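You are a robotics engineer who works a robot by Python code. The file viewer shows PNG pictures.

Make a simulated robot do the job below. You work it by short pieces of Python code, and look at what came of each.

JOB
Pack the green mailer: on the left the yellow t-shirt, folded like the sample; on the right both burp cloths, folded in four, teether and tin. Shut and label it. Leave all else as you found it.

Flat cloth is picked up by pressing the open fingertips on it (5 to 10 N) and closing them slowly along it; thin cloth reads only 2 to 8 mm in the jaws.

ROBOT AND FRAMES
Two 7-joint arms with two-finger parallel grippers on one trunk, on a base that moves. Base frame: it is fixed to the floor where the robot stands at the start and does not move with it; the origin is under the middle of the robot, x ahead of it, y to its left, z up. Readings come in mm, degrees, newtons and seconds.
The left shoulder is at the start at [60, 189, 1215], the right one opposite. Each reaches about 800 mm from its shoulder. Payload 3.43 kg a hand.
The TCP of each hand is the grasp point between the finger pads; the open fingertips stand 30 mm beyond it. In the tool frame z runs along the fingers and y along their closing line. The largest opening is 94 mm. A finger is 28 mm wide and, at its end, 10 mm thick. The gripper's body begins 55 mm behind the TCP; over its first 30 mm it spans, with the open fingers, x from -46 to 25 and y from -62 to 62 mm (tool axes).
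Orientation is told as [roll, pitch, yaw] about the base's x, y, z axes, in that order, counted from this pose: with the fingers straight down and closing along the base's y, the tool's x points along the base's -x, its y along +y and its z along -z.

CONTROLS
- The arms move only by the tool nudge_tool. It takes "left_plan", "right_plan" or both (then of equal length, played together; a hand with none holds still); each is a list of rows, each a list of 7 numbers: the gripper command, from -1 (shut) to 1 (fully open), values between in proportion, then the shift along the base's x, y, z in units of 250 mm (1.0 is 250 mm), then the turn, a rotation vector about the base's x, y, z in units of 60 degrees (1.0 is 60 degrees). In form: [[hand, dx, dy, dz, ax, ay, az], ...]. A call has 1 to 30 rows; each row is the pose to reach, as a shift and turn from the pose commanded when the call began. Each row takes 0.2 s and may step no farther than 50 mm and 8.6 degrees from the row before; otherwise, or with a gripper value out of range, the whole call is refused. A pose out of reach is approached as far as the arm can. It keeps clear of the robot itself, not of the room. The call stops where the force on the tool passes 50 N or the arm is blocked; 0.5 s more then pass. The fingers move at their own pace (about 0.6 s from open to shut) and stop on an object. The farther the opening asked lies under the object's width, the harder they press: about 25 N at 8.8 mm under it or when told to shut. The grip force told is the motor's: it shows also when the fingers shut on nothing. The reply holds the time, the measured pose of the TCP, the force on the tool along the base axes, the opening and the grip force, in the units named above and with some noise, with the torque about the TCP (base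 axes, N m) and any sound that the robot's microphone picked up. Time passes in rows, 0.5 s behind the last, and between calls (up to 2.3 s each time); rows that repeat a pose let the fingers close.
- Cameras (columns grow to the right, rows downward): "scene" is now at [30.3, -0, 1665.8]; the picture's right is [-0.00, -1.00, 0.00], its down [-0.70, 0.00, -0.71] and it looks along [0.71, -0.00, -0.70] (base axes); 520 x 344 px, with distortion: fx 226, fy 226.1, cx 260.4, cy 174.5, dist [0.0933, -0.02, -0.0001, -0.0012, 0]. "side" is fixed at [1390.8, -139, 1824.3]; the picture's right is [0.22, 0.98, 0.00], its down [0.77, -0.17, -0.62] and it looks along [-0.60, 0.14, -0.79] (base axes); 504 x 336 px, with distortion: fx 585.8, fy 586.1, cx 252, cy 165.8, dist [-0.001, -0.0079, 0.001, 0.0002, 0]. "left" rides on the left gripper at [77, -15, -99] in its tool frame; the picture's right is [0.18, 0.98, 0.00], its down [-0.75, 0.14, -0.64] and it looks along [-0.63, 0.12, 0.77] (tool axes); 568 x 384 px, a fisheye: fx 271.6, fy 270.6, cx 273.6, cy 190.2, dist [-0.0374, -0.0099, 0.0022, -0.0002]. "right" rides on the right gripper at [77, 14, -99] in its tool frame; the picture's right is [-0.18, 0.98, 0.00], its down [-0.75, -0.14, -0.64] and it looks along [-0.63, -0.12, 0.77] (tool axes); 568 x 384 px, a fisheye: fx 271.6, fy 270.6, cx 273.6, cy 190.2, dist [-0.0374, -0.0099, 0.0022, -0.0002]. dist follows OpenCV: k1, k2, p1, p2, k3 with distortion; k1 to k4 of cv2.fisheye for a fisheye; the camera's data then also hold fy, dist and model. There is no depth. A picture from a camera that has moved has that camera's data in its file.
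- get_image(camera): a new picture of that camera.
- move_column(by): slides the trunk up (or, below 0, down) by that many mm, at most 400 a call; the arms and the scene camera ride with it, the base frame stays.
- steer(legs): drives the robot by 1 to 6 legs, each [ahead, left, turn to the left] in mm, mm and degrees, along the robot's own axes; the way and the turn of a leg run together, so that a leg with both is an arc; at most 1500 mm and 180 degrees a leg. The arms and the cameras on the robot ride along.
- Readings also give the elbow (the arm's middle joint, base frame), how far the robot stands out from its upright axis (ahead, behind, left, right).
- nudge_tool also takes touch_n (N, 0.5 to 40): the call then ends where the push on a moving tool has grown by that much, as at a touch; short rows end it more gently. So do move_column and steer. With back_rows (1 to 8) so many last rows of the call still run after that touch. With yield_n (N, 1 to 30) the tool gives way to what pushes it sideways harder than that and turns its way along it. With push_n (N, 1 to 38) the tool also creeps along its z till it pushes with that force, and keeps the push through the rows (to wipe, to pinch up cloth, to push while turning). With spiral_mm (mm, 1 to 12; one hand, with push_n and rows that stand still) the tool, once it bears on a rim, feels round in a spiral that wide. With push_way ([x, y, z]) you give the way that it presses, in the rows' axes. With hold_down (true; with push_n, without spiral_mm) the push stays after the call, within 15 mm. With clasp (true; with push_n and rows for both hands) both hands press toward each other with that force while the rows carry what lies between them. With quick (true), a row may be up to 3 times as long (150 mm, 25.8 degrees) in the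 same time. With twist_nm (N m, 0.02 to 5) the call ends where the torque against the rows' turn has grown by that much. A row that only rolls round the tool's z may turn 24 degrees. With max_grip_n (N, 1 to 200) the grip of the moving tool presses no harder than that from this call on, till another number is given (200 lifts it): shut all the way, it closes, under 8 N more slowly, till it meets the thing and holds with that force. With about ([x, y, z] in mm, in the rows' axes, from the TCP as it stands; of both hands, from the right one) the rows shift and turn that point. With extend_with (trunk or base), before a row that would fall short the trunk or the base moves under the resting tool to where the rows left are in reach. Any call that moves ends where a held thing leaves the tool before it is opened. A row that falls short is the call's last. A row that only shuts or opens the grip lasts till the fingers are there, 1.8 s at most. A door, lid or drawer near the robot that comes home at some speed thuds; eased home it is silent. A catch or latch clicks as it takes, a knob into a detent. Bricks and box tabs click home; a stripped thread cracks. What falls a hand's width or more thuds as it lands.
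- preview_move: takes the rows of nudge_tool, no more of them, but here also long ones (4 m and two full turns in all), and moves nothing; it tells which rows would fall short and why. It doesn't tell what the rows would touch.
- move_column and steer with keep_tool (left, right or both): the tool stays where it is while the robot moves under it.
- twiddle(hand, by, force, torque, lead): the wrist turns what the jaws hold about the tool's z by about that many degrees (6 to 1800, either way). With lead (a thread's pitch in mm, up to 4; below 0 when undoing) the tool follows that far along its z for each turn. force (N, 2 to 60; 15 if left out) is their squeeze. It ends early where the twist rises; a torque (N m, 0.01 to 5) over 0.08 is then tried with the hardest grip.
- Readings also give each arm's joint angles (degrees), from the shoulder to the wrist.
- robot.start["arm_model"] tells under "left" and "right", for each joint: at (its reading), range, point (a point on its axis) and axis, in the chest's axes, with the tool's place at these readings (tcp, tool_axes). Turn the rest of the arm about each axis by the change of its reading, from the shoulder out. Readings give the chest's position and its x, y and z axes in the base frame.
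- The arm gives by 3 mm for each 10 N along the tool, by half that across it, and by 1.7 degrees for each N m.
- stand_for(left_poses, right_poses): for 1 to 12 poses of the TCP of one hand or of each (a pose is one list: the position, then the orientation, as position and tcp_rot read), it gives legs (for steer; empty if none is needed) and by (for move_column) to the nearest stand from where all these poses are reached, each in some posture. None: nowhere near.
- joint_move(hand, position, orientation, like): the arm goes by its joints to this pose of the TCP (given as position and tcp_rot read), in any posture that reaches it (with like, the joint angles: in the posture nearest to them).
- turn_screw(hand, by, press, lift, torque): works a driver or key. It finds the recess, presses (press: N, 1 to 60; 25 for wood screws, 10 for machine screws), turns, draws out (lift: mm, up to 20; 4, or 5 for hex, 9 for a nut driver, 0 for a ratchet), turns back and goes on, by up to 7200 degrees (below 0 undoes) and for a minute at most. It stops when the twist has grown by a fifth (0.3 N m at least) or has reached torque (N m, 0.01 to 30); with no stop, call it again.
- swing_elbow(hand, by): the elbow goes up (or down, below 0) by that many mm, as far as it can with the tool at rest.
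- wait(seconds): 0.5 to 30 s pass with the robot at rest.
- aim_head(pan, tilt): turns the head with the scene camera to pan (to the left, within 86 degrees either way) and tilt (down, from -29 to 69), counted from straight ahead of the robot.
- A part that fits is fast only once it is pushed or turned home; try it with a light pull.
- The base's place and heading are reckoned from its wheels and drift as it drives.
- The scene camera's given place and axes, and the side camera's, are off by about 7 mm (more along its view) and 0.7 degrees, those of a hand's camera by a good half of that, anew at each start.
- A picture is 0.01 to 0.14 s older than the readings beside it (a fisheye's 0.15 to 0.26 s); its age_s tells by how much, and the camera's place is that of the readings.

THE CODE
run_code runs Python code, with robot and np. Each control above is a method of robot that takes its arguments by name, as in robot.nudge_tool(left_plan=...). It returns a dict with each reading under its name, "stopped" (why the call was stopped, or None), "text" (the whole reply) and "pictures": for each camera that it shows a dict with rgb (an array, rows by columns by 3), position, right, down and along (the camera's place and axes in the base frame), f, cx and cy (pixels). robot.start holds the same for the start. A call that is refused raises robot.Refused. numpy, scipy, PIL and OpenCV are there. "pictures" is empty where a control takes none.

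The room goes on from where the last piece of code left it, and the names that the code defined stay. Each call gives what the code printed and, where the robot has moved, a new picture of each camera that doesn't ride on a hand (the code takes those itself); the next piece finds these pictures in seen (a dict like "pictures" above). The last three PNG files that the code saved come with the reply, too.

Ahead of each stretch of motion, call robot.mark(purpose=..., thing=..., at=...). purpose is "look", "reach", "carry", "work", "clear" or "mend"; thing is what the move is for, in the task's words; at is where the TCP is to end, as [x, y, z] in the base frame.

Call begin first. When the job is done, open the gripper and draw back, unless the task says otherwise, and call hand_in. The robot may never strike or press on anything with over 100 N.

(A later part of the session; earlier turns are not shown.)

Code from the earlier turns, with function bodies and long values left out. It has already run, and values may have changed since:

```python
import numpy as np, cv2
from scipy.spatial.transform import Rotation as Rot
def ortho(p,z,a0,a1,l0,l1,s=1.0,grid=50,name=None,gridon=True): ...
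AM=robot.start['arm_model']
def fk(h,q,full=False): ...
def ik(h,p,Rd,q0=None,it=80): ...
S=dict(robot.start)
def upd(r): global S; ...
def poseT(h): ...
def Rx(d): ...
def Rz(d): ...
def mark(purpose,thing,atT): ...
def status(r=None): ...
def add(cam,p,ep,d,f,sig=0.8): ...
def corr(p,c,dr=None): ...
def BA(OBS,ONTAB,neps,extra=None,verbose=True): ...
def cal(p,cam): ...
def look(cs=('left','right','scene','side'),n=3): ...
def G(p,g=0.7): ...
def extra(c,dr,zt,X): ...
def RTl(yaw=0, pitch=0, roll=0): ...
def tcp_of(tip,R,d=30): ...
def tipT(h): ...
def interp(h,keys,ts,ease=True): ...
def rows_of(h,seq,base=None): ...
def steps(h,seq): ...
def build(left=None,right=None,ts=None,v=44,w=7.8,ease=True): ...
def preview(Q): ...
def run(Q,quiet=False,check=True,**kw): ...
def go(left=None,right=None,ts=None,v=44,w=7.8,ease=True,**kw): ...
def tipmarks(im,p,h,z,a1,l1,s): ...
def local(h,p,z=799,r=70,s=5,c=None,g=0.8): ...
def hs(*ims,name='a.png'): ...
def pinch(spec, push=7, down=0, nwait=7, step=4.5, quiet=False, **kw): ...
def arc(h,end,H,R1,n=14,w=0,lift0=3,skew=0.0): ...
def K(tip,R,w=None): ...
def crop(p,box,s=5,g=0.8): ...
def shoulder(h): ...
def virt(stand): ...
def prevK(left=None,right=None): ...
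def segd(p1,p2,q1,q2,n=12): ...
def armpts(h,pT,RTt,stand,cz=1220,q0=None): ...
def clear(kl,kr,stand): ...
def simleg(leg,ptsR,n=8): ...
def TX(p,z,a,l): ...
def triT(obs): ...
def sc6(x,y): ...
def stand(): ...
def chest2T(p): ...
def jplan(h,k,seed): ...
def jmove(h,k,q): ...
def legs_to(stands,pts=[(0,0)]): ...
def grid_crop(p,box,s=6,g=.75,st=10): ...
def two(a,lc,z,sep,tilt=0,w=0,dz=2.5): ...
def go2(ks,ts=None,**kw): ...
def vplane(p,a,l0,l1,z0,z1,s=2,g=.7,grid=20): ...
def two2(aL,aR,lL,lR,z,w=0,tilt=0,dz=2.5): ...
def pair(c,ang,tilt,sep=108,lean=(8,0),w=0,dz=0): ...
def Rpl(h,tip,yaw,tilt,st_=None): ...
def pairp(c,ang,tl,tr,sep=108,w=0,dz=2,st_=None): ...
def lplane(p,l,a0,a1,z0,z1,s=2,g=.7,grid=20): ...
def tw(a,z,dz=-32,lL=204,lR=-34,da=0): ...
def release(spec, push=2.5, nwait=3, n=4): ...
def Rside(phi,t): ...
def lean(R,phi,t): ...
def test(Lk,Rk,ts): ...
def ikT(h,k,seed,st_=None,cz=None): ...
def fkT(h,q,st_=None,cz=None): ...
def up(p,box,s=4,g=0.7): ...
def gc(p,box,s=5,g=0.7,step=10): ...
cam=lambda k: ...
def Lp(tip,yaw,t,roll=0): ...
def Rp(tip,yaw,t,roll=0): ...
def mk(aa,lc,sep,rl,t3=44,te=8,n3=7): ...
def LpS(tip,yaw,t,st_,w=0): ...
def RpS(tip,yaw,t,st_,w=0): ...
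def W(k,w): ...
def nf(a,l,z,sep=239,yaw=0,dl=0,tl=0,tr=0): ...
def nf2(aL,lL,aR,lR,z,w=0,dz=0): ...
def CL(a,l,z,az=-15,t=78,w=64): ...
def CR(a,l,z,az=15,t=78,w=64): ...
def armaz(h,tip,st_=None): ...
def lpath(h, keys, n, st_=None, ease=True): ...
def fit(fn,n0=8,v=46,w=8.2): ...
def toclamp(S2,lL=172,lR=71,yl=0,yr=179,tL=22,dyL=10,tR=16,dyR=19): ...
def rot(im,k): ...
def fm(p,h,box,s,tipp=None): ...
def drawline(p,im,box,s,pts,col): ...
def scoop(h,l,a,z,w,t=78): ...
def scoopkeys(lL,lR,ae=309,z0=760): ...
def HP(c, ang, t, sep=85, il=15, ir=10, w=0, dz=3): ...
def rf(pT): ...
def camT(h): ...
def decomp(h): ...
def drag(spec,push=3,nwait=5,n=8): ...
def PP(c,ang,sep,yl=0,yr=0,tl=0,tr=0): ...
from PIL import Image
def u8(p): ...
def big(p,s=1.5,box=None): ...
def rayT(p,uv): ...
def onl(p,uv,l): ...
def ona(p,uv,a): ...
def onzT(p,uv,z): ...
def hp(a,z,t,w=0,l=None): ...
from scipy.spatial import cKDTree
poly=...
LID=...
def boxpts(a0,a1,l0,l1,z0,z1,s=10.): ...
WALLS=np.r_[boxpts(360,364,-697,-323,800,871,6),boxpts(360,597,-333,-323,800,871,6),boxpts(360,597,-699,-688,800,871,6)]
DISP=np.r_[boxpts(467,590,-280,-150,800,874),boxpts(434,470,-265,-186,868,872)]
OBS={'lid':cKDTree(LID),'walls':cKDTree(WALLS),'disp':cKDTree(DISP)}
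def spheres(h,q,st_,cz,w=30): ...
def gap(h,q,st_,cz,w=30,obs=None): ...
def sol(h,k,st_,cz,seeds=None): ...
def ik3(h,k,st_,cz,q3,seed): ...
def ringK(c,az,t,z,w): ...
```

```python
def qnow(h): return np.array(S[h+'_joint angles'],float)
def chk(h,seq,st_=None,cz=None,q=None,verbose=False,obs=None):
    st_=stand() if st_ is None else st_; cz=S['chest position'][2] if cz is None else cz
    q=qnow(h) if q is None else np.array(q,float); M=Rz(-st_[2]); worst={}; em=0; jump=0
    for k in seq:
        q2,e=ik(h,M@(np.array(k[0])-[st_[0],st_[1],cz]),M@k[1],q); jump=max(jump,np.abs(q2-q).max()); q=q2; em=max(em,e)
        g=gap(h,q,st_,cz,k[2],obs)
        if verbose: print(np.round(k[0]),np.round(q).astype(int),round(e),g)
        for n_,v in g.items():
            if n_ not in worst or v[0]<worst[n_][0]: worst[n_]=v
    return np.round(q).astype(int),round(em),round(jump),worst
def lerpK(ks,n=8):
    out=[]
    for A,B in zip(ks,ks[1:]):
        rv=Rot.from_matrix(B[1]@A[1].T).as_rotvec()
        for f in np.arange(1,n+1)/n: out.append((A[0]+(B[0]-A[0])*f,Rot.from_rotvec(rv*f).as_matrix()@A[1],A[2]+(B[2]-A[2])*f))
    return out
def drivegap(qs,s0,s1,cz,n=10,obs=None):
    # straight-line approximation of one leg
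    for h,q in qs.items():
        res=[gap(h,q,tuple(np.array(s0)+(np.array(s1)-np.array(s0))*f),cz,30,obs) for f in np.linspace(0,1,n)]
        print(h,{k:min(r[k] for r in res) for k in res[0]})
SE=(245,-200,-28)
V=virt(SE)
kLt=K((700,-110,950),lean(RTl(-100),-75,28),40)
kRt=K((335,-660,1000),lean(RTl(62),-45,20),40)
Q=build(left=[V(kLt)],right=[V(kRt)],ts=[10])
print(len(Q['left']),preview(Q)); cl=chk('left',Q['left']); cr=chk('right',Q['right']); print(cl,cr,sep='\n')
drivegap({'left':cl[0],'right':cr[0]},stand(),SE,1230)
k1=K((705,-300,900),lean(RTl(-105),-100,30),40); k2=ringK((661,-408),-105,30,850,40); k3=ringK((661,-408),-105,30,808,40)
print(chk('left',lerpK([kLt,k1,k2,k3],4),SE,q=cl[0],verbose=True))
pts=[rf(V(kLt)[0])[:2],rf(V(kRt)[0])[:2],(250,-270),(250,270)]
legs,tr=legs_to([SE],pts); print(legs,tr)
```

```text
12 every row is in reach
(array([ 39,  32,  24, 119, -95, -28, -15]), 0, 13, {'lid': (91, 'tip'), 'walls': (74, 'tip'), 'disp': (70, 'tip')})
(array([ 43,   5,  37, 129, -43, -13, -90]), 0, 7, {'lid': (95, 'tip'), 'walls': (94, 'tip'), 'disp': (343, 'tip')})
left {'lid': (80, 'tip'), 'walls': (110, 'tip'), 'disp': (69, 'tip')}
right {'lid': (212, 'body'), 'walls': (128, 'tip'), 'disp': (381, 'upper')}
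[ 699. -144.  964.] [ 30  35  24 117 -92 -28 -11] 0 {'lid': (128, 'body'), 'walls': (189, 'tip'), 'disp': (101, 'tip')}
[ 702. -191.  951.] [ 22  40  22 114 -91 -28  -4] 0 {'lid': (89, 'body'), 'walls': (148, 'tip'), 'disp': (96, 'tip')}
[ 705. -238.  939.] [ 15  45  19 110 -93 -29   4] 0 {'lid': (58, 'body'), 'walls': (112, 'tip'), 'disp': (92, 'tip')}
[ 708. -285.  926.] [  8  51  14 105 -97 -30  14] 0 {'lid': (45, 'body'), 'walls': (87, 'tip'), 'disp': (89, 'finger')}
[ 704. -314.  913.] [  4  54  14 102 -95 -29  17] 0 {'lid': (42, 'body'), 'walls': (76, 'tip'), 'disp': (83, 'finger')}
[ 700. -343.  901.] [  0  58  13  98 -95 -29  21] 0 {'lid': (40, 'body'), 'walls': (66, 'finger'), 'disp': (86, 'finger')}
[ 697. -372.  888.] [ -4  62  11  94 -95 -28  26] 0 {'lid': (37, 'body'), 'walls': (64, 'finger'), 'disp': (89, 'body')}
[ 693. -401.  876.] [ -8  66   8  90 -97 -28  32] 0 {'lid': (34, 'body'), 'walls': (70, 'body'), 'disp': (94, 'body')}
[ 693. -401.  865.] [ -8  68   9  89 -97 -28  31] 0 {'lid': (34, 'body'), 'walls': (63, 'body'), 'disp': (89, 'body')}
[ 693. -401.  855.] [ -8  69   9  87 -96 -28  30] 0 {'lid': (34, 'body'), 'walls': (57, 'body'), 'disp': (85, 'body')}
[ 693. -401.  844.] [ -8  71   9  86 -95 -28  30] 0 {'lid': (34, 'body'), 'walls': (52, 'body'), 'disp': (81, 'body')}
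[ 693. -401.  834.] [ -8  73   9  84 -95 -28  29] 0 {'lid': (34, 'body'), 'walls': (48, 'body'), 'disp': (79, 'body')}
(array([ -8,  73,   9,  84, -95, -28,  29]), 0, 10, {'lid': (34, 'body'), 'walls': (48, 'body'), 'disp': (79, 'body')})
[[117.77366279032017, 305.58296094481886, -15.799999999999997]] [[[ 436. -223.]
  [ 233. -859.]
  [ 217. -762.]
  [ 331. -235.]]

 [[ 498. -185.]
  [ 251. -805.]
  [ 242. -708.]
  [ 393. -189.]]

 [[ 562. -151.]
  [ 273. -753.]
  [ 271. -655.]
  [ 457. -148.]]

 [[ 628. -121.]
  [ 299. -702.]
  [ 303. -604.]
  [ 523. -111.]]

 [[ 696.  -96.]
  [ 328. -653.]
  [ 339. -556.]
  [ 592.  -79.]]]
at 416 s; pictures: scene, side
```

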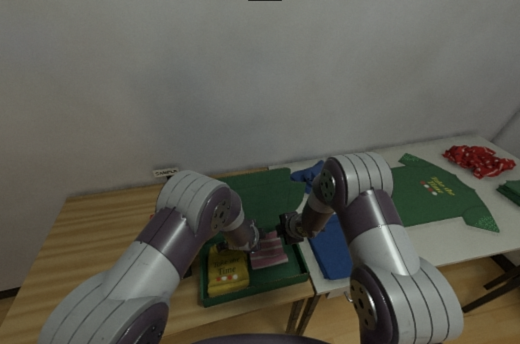

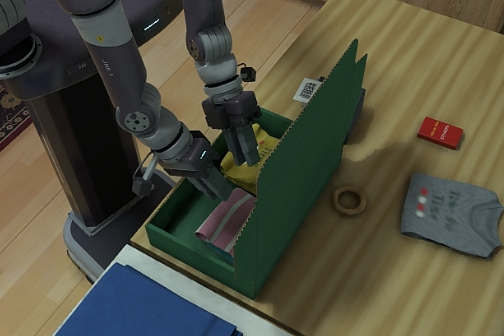

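```python
mark('reach','teether',V(kLt)[0])
r=run(Q)
PL=look(('left','scene'))
mark('reach','teether',kLt[0])
r=upd(robot.steer(legs=legs)); status(r); print(tipT('left'),tipT('right'))
P=look()
hs(big(PL['left'],1.5),big(P['left'],1.5),name='h.png')
u8(P['scene']).resize((1300,860),Image.LANCZOS).save('s.png')
```

```text
rows 12
  | left joints allow a turn about the tool's z of: [200.0, -190.0]
  | right joints allow a turn about the tool's z of: [280.0, -150.0]
  | stops so far: 1
left T [ 436.4 -223.7  976.3] rpy [ 12.9 -25.4 -87. ] z-axis [ 0.24 -0.41 -0.88] F [-0.1 -0.8  0.6] w 39.8 gf 0.1 q [ 40  31  26 119 -94 -28 -16]
right T [ 232.5 -858.3 1028.2] rpy [-19.4   5.9  76.9] z-axis [ 0.3  -0.17 -0.94] F [-0.1  0.4 -0.5] w 38.4 gf 0.1 q [ 44   6  36 130 -42 -14 -92]
base [  30.1 -445.7] -12.2 chest z 1229.9 t 418.9
  | stops so far: 1
left T [ 697.6 -100.4  976.1] rpy [  12.8  -25.5 -103.1] z-axis [ 0.12 -0.46 -0.88] F [-0.3 -0.6  0.6] w 39.8 gf 0.0 q [ 40  31  26 119 -94 -28 -16]
right T [ 325.8 -653.3 1028.4] rpy [-19.4   5.9  60.7] z-axis [ 0.24 -0.25 -0.94] F [ 0.2  0.6 -0.5] w 38.4 gf 0.1 q [ 44   6  36 130 -42 -14 -92]
base [ 242.  -200.9] -28.5 chest z 1229.9 t 421.5
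[ 701.1944627  -114.20263231  949.69533628] [ 333.02495988 -660.76124465 1000.25321295]
at 422 s; pictures: scene, side, h.png, s.png
```

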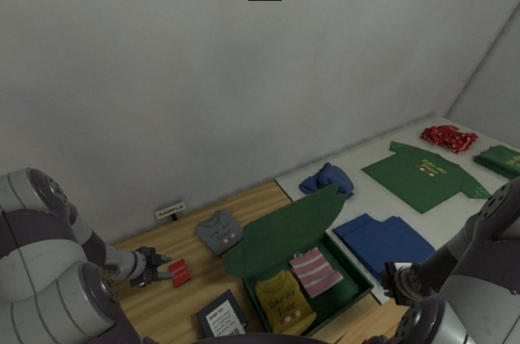

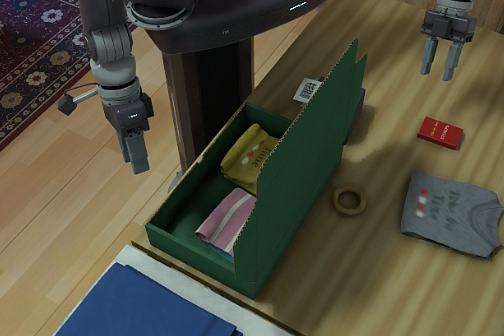

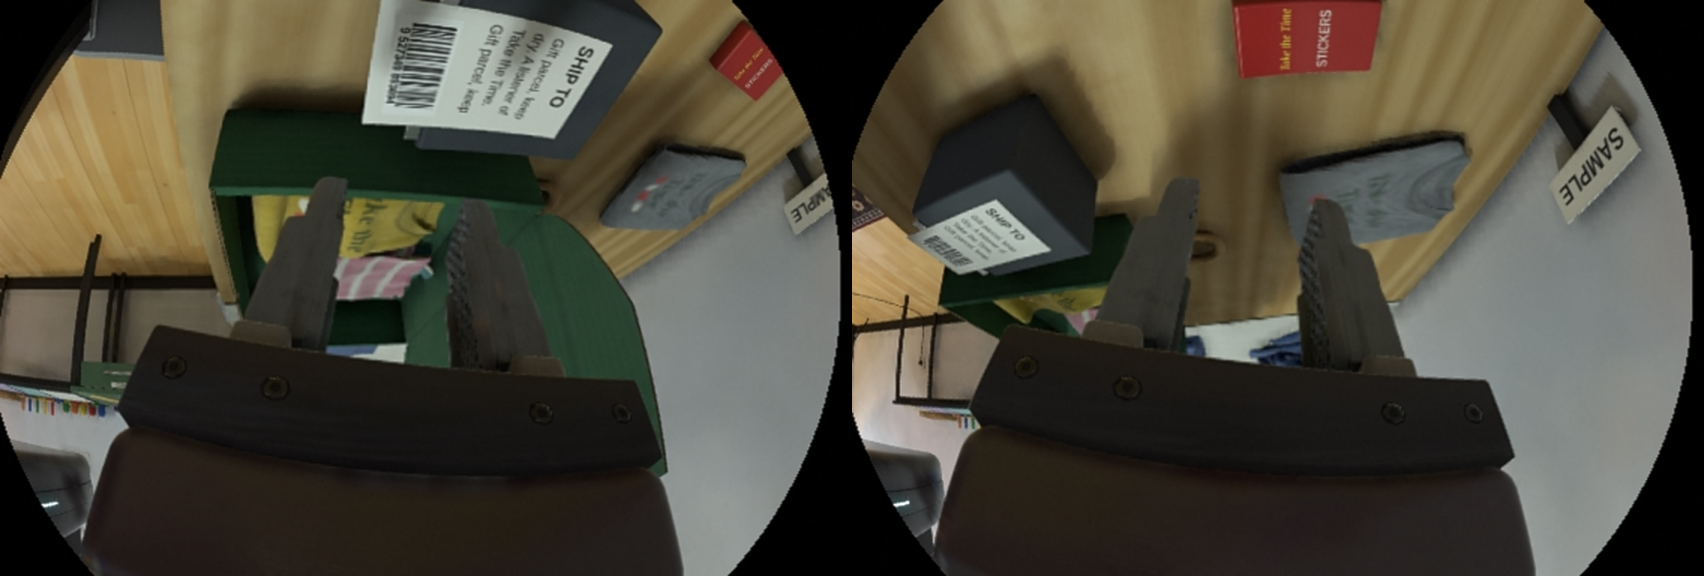

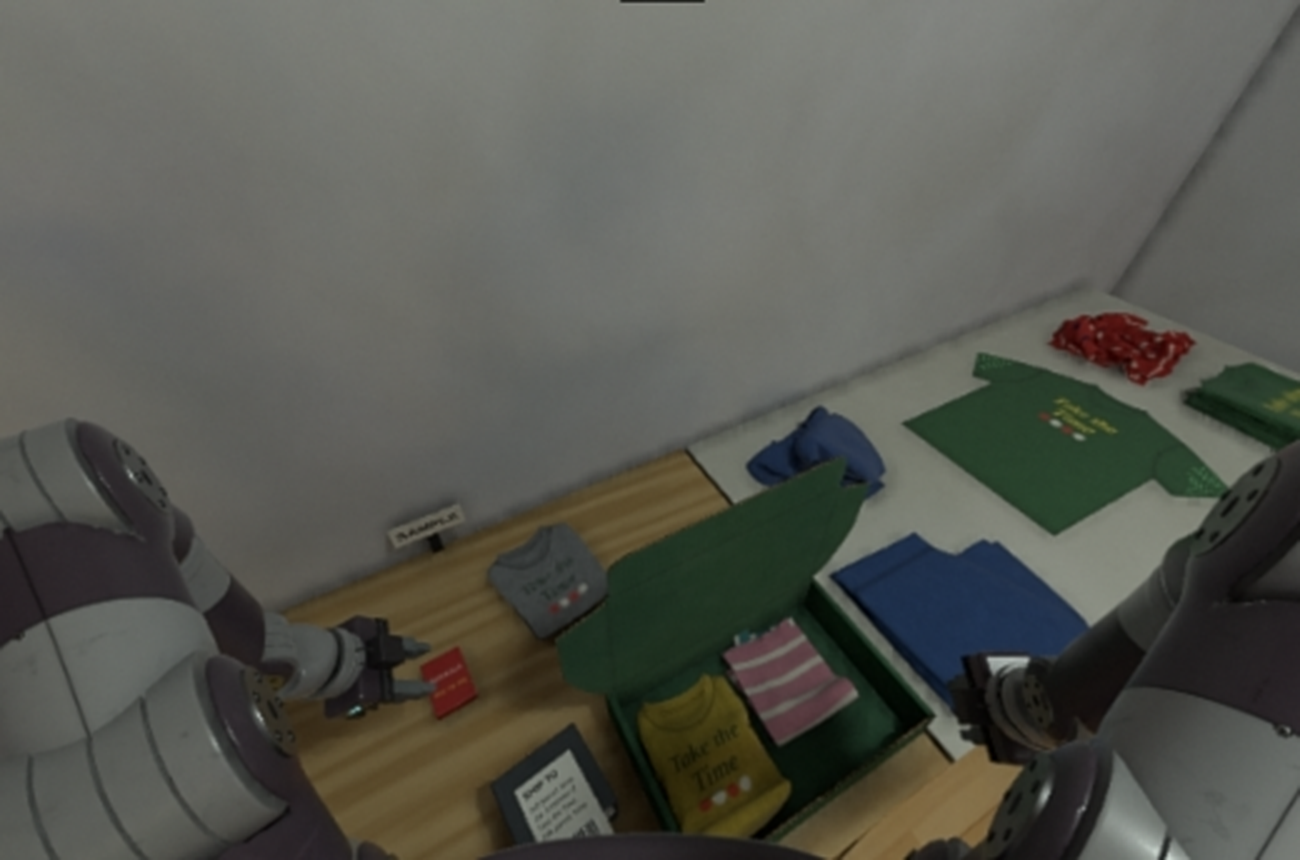

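```python
PT=P
hs(ortho(G(P['left'],.7),806,560,860,-480,-60,s=2.5,grid=20),name='h2.png')
k1=K((705,-270,905),lean(RTl(-104),-98,30),40); k2=K((695,-390,862),lean(RTl(-105),-105,30),36)
Q=build(left=[k1,k2],ts=[5,5]); print(chk('left',Q['left']))
mark('reach','teether',k2[0])
r=run(Q)
P=look(('left','side'))
hs(big(P['left'],1.5),ortho(G(P['left'],.7),804,590,740,-480,-330,s=4,grid=10),name='h.png')
```

```text
(array([ -4,  62,  10,  93, -99, -29,  29]), 0, 7, {'lid': (40, 'body'), 'walls': (67, 'finger'), 'disp': (83, 'finger')})
rows 10
  | left joints allow a turn about the tool's z of: [240.0, -140.0]
  | stops so far: 1
left T [ 698.4 -375.3  887.9] rpy [   0.   -30.1 -105. ] z-axis [-0.13 -0.48 -0.87] F [-0.2 -0.4  0.7] w 36.8 gf 0.1 q [ -4  61  11  94 -97 -29  27]
right T [ 324.9 -654.6 1028.2] rpy [-19.4   5.8  60.7] z-axis [ 0.24 -0.25 -0.94] F [-0.1  0.2 -0.5] w 38.4 gf 0.1 q [ 44   6  36 131 -42 -14 -92]
base [ 242.1 -200.9] -28.5 chest z 1229.8 t 424.6
at 425 s; pictures: scene, side, h2.png, h.png
```

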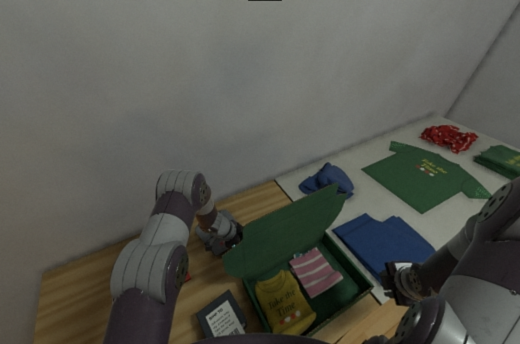

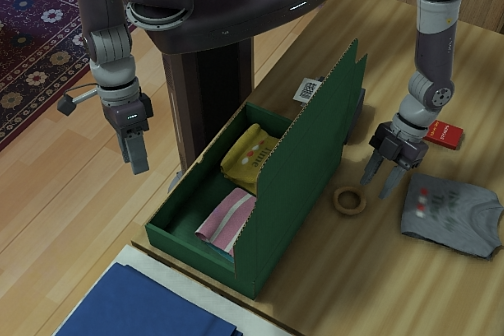

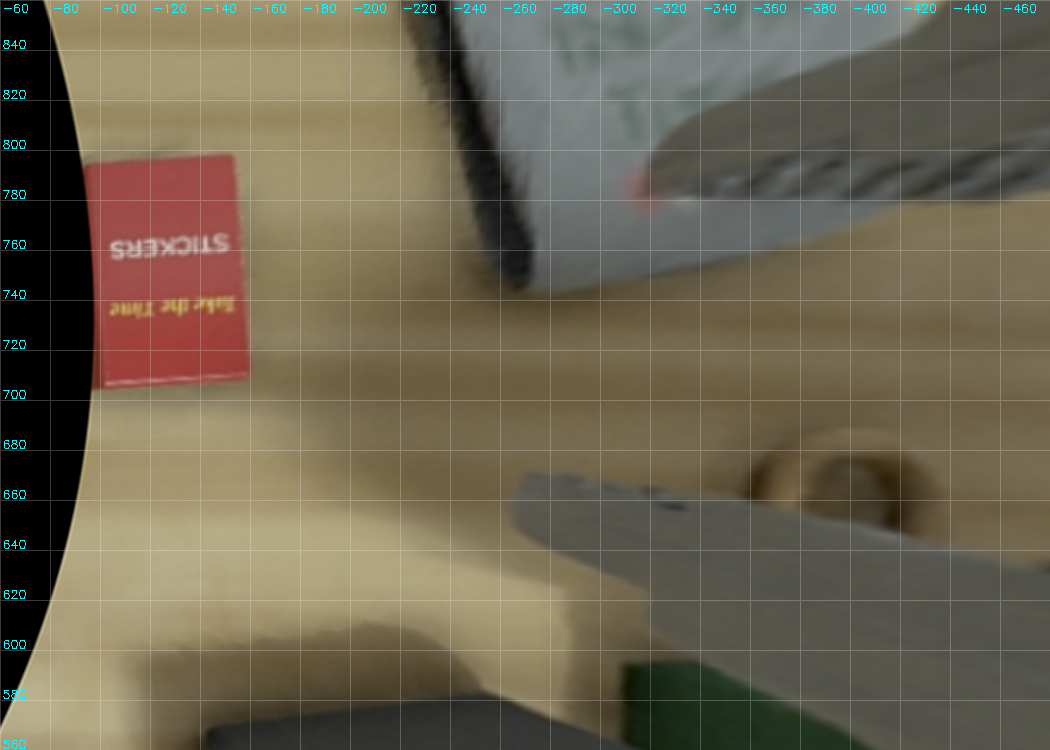

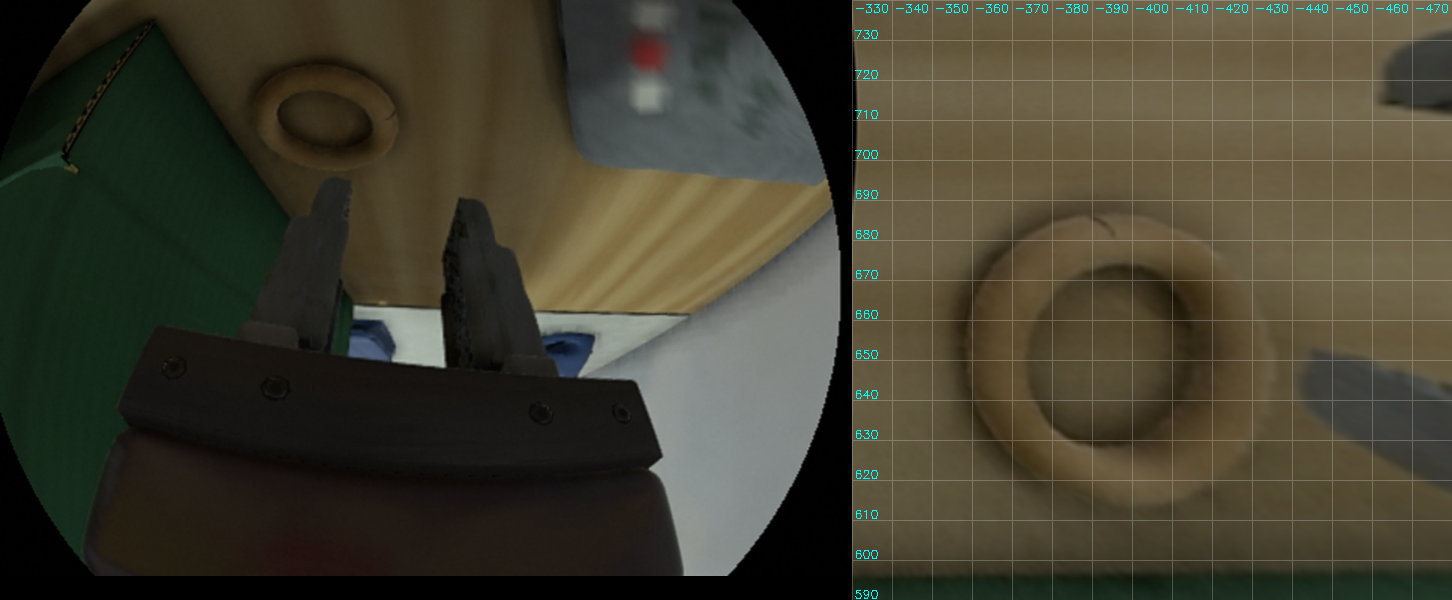

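```python
Rg=lean(RTl(-105),-105,30)
ka=K((679,-409,826),Rg,30); kb=K((678,-411,805.5),Rg,30)
Q=build(left=[ka],ts=[3]); print(chk('left',Q['left']+[kb]))
mark('reach','teether',kb[0])
r=run(Q,quiet=True)
r=go(left=[kb],ts=[4],touch_n=4)
print(tipT('left'))
P=look(('left',))
hs(big(P['left'],2.5,(120,40,440,290)),name='h.png')
```

```text
(array([ -7,  71,  13,  85, -90, -28,  24]), 0, 3, {'lid': (23, 'body'), 'walls': (36, 'body'), 'disp': (67, 'body')})
rows 4
  | left joints allow a turn about the tool's z of: [240.0, -150.0]
  | stops so far: 1
left T [ 681.8 -396.6  832. ] rpy [-1.00e-01 -2.99e+01 -1.05e+02] z-axis [-0.13 -0.48 -0.87] F [ 0.1 -0.1  0.8] w 28.9 gf 0.1 q [ -8  70  14  86 -89 -28  23]
right T [ 324.8 -654.7 1028.2] rpy [-19.4   5.8  60.7] z-axis [ 0.24 -0.25 -0.94] F [ 0.   0.3 -0.4] w 38.4 gf 0.0 q [ 44   6  36 131 -42 -14 -92]
base [ 242.1 -200.9] -28.5 chest z 1229.8 t 427.1
[ 677.86137729 -411.01277634  805.99313714]
at 427 s; pictures: scene, side, h.png
```

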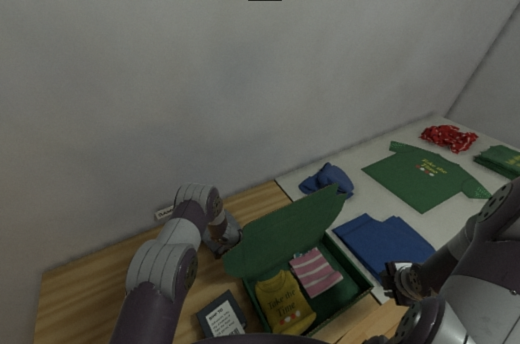

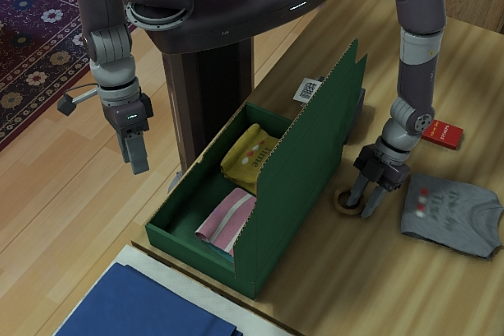

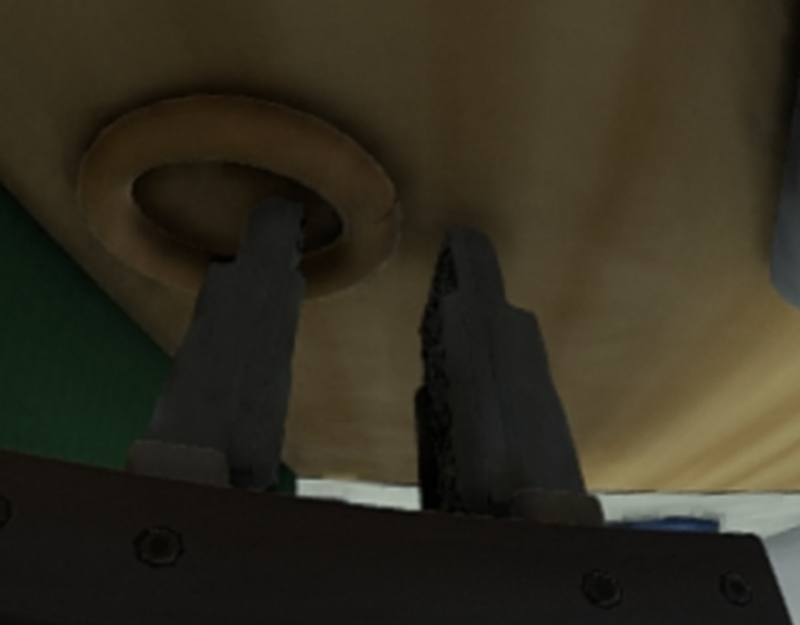

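```python
r=go(left=[K((678,-410,800.5),Rg,30)],ts=[4],touch_n=2.5)
tp=tipT('left'); print(tp)
z=tp[2]+(1.0 if r['stopped'] else 0)
r=go(left=[K((678,-410,z),Rg,0),K((678,-410,z),Rg,0)],ts=[3,3])
P=look(('left',))
hs(big(P['left'],2.5,(120,40,440,290)),name='h.png')
```

```text
rows 4
STOPPED: stopped in row 3 (left hand): the force on the tool changed by as much as was asked; the commanded pose now lies on the row's line, as far along as the tool got
  | left joints allow a turn about the tool's z of: [240.0, -150.0]
  | stops so far: 1
  | stopped in row 3 (left hand): the force on the tool changed by as much as was asked; the commanded pose now lies on the row's line, as far along as the tool got
left T [ 681.6 -396.1  830.5] rpy [ 1.000e-01 -3.000e+01 -1.051e+02] z-axis [-0.13 -0.48 -0.87] F [-0.  -0.3  0.8] w 28.9 gf 0.1 q [ -8  70  14  85 -88 -28  22]
right T [ 324.9 -654.7 1028.2] rpy [-19.4   5.8  60.7] z-axis [ 0.24 -0.25 -0.94] F [ 0.2  0.3 -0.3] w 38.4 gf 0.2 q [ 44   6  36 131 -42 -14 -92]
base [ 242.1 -200.9] -28.5 chest z 1229.7 t 428.3
[ 677.72812645 -410.57594195  804.51927746]
rows 6
  | left joints allow a turn about the tool's z of: [240.0, -150.0]
  | stops so far: 1
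left T [ 681.8 -395.7  831.4] rpy [-1.00e-01 -2.99e+01 -1.05e+02] z-axis [-0.13 -0.48 -0.87] F [ 0.1 -0.3  1.2] w 13.8 gf 23.8 q [ -8  70  14  86 -89 -28  23]
right T [ 324.8 -654.7 1028.2] rpy [-19.4   5.8  60.7] z-axis [ 0.24 -0.25 -0.94] F [ 0.3  0.3 -0.3] w 38.4 gf 0.0 q [ 44   6  36 131 -42 -14 -92]
base [ 242.1 -200.9] -28.5 chest z 1229.8 t 429.8
at 430 s; pictures: scene, side, h.png
```

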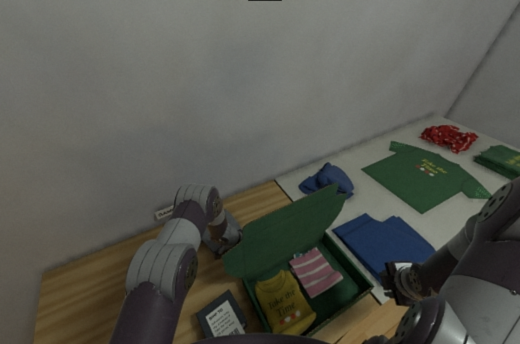

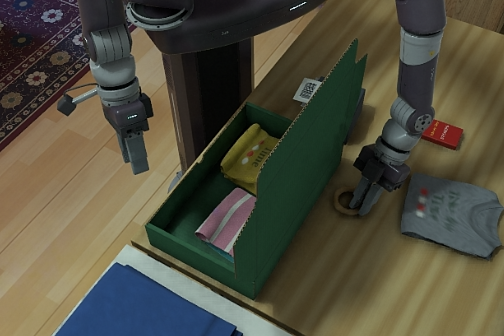

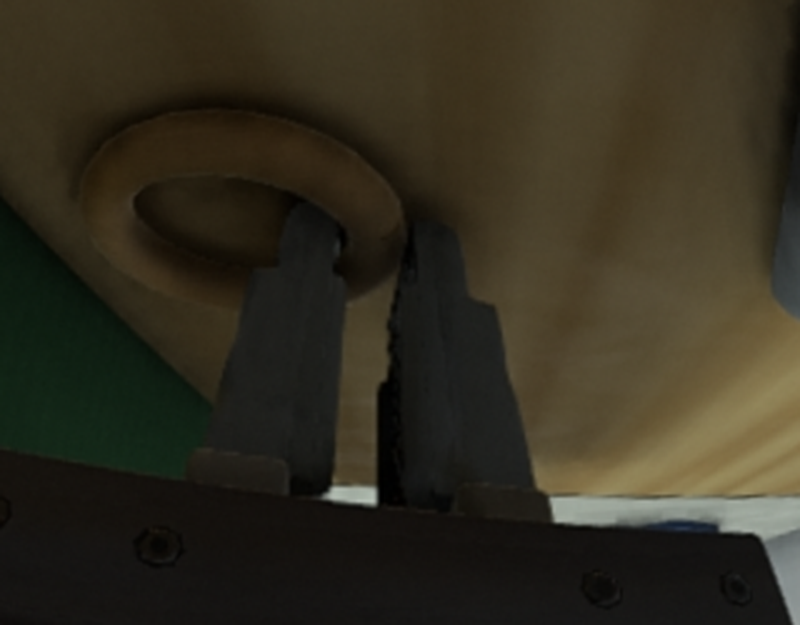

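```python
k1=K((683,-402,845),Rg,0); k2=K((700,-290,905),Rg,0); k3=K((700,-150,940),lean(RTl(-100),-90,30),0)
Q=build(left=[k1,k2,k3],ts=[3,4,4]); c=chk('left',Q['left']); print(c)
SC2=(95,-378,0)
mark('carry','teether',k3[0])
r=run(Q)
P=look(('left',))
hs(big(P['left'],1.5),name='h.png')
pts=[rf(tipT('left'))[:2],rf(tipT('right'))[:2],(250,-270)]
legs,tr=legs_to([SC2],pts); print(legs,tr)
drivegap({'left':qnow('left'),'right':qnow('right')},stand(),SC2,1230)
```

```text
(array([  34,   40,   18,  116, -106,  -31,    2]), 0, 6, {'lid': (23, 'body'), 'walls': (39, 'body'), 'disp': (68, 'body')})
rows 12
  | left joints allow a turn about the tool's z of: [210.0, -170.0]
  | stops so far: 1
left T [ 700.5 -135.   966.2] rpy [   5.7  -29.7 -101.7] z-axis [-0.   -0.5  -0.86] F [-0.1 -0.5  0.7] w 13.7 gf 22.9 q [  34   38   20  116 -105  -31    1]
right T [ 325.2 -654.  1028.3] rpy [-19.4   5.9  60.7] z-axis [ 0.24 -0.25 -0.94] F [ 0.1  0.3 -0.3] w 38.4 gf 0.1 q [ 44   6  36 130 -42 -14 -91]
base [ 242.1 -200.9] -28.5 chest z 1229.8 t 432.7
[[-99.96160897673558, -210.03247077713675, 28.500000000000004]] [[[ 700. -150.]
  [ 332. -661.]
  [ 333. -557.]]

 [[ 646. -131.]
  [ 344. -684.]
  [ 332. -580.]]

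 [[ 589. -118.]
  [ 358. -704.]
  [ 333. -603.]]

 [[ 532. -113.]
  [ 375. -723.]
  [ 338. -626.]]

 [[ 474. -115.]
  [ 394. -740.]
  [ 345. -648.]]]
left {'lid': (126, 'tip'), 'walls': (193, 'tip'), 'disp': (66, 'tip')}
right {'lid': (180, 'body'), 'walls': (123, 'tip'), 'disp': (384, 'upper')}
at 433 s; pictures: scene, side, h.png
```

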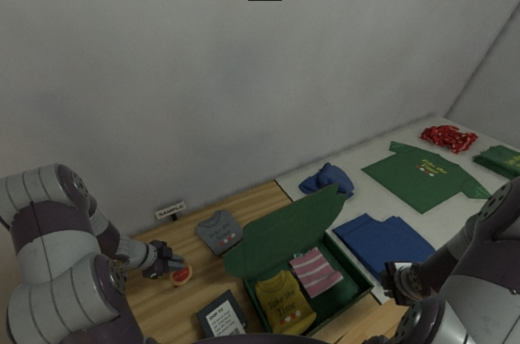

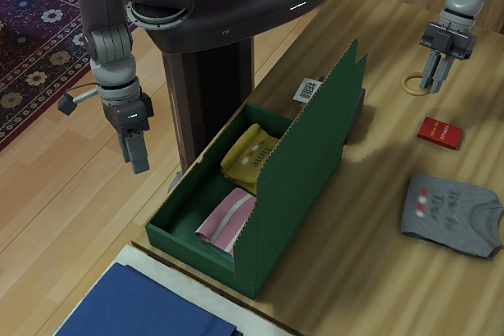

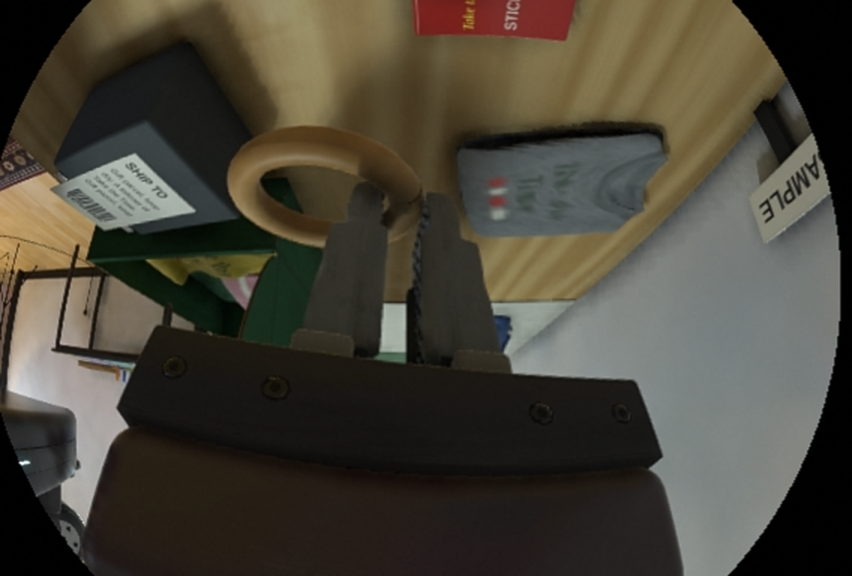

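```python
mark('carry','teether',(474,-100,966))
r=upd(robot.steer(legs=legs)); status(r); print(tipT('left'),tipT('right'))
P=look()
hs(ortho(G(P['scene'],.7),820,330,820,-760,-60,s=2,grid=20),name='h.png')
hs(ortho(G(P['right'],.7),820,330,640,-760,-300,s=2.5,grid=20),big(P['left'],1.2),name='h2.png')
```

```text
| stops so far: 1
left T [ 468.3 -106.   965.6] rpy [  5.7 -29.8 -73.7] z-axis [ 0.23 -0.45 -0.86] F [ 0.2 -0.5  0.4] w 13.7 gf 22.6 q [  34   38   20  116 -105  -31    1]
right T [ 379.9 -740.3 1028.7] rpy [-19.4   5.9  88.7] z-axis [ 0.33 -0.1  -0.94] F [ 0.2  0.6 -0.3] w 38.4 gf 0.1 q [ 44   6  36 130 -42 -14 -91]
base [  97.6 -377.5] -0.5 chest z 1229.8 t 434.6
[ 475.30098625 -119.40690914  939.69575457] [ 389.80982666 -743.40398273 1000.55321295]
at 435 s; pictures: scene, side, h.png, h2.png
```

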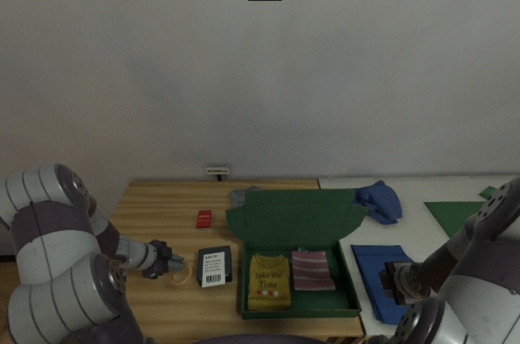

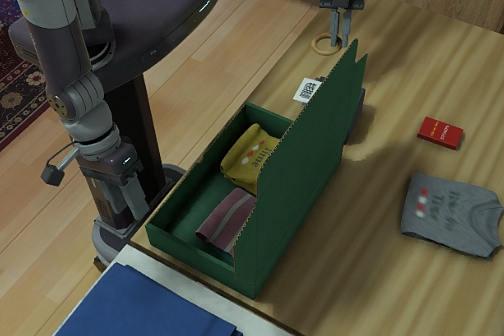

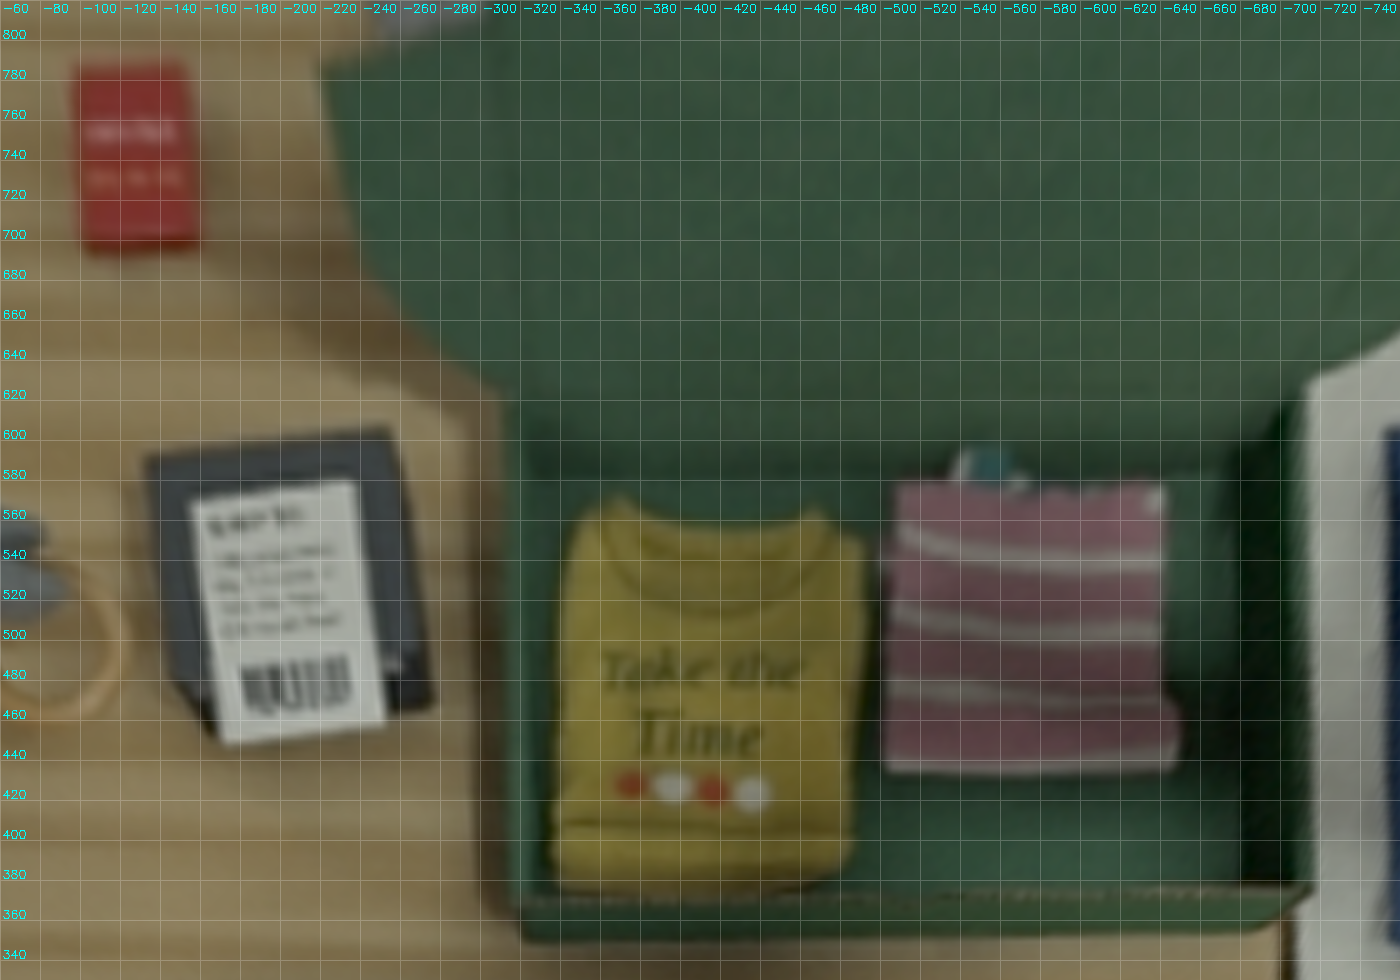

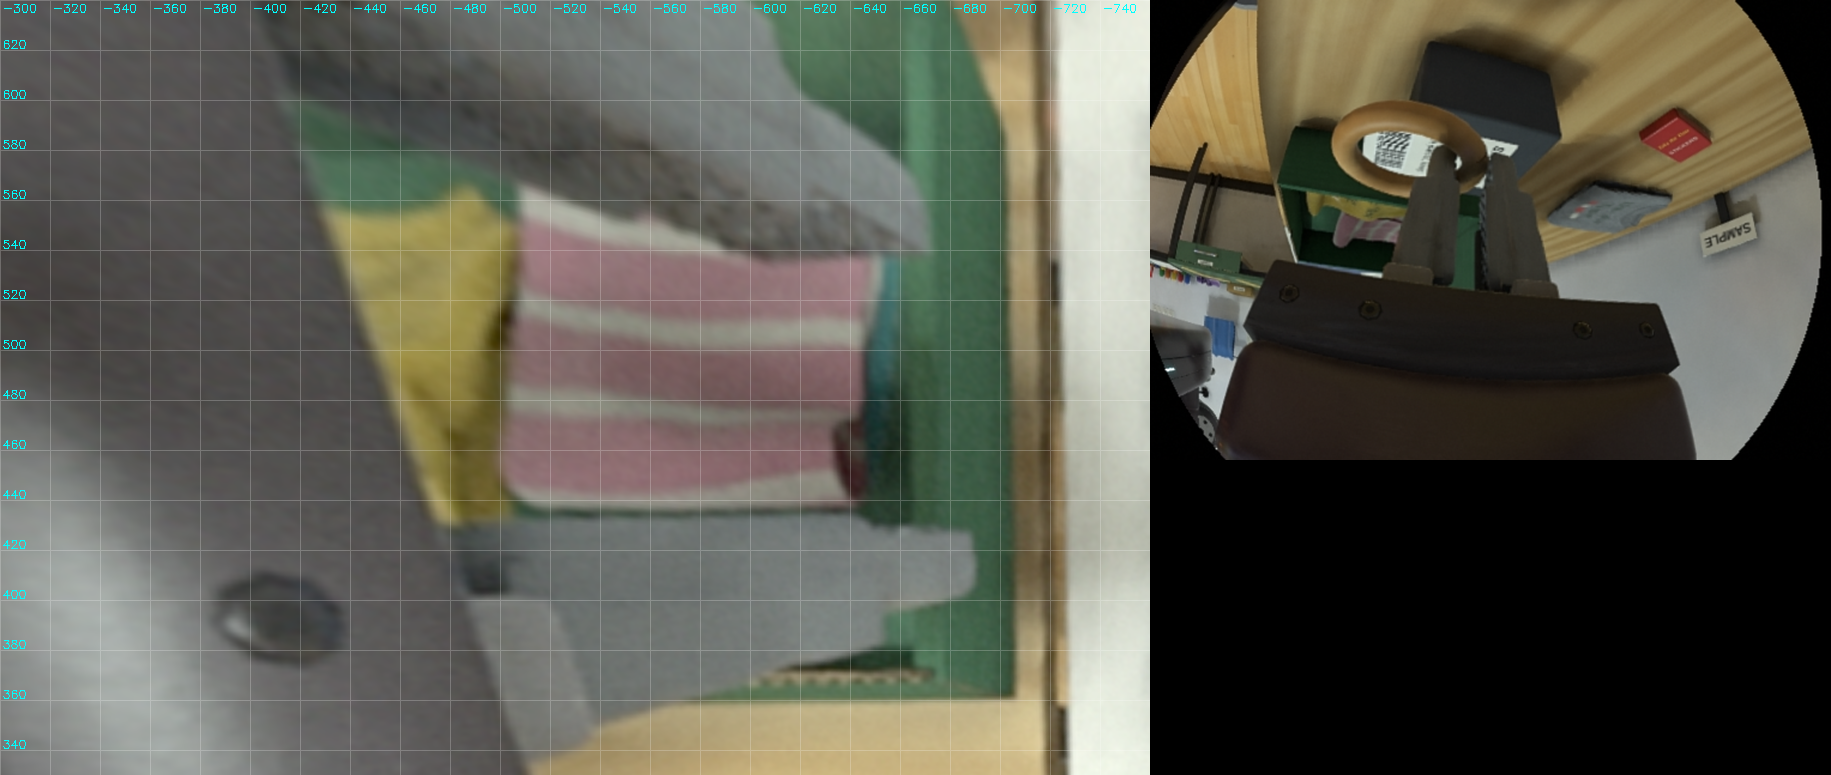

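```python
def Raz(az,t): return lean(RTl(az),az,t)
off=Rz(67)@np.array([-27,14,0]); tipP=np.array([510,-551,0])-off; print(tipP)
k1=K((488,-300,945),Raz(-58,30),0); k2=K((515,-480,915),Raz(-42,30),0); k3=K(tipP+[0,0,848],Raz(-38,30),0)
Q=build(left=[k1,k2,k3],ts=[5,4,4]); print(chk('left',Q['left']))
print(clear(k3,(poseT('right')[0],poseT('right')[1]),stand()))
mark('carry','teether',K(tipP+[0,0,826],Raz(-38,30))[0])
r=run(Q)
P=look(('left','right'))
hs(big(P['left'],1.5),ortho(G(P['left'],.7),820,420,620,-680,-460,s=3,grid=20),name='h.png')
```

```text
[ 533.43680842 -531.61660476    0.        ]
(array([-43,  54,  31,  81,  10, -16,  -5]), 0, 11, {'lid': (36, 'body'), 'walls': (49, 'cam'), 'disp': (62, 'tip')})
(0, 0, 276, (np.int64(1), np.int64(0)))
rows 15
  | left joints allow a turn about the tool's z of: [160.0, -330.0]
  | stops so far: 1
left T [ 519.9 -525.2  874.8] rpy [  0.1 -29.9 -38.1] z-axis [ 0.39 -0.31 -0.87] F [-0.1 -0.8  0.3] w 13.7 gf 23.0 q [-44  53  31  81  12 -16  -6]
right T [ 379.  -743.4 1027.9] rpy [-19.4   5.8  88.7] z-axis [ 0.33 -0.1  -0.94] F [-0.1  0.4 -0.4] w 38.4 gf 0.0 q [ 44   6  36 130 -42 -14 -92]
base [  97.5 -377.8] -0.5 chest z 1229.8 t 438.2
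at 438 s; pictures: scene, side, h.png
```

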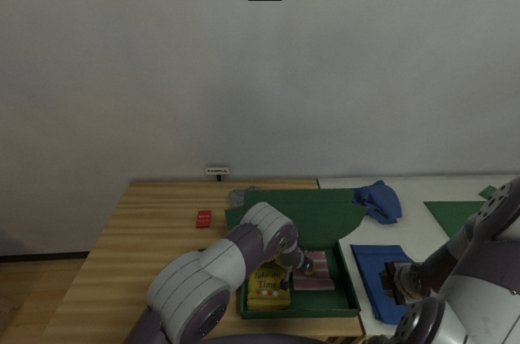

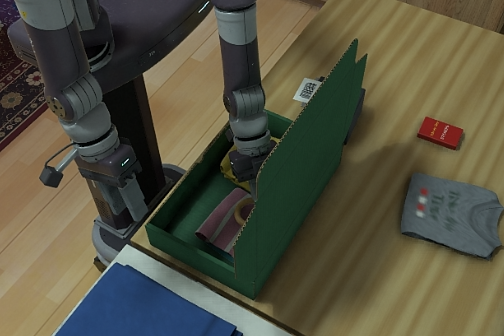

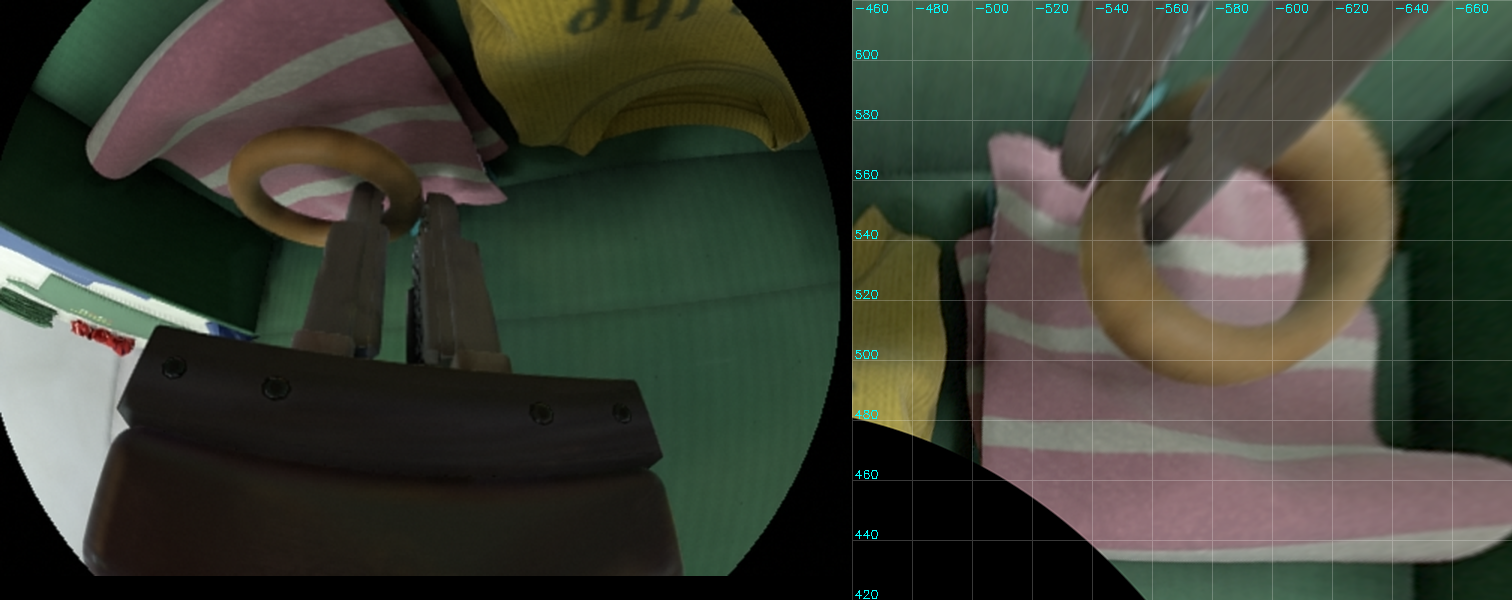

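```python
tipP=np.array([533,-530,0.])
r=go(left=[K(tipP+[0,0,821],Raz(-38,30),0)],ts=[5],touch_n=2.5)
z=tipT('left')[2]; print(z)
P=look(('left',))
hs(big(P['left'],1.5),name='h.png')
```

```text
rows 5
  | left joints allow a turn about the tool's z of: [170.0, -330.0]
  | stops so far: 1
left T [ 522.  -520.5  847. ] rpy [  0.1 -29.9 -38.1] z-axis [ 0.39 -0.31 -0.87] F [ 0.1 -1.   1.3] w 13.7 gf 22.7 q [-43  58  32  77   9 -17  -4]
right T [ 379.2 -743.6 1027.9] rpy [-19.4   5.8  88.7] z-axis [ 0.33 -0.1  -0.94] F [-0.1  0.6 -0.4] w 38.4 gf 0.1 q [ 44   6  36 130 -42 -14 -92]
base [  97.5 -377.8] -0.5 chest z 1229.8 t 439.8
820.9931371426995
at 440 s; pictures: scene, side, h.png
```

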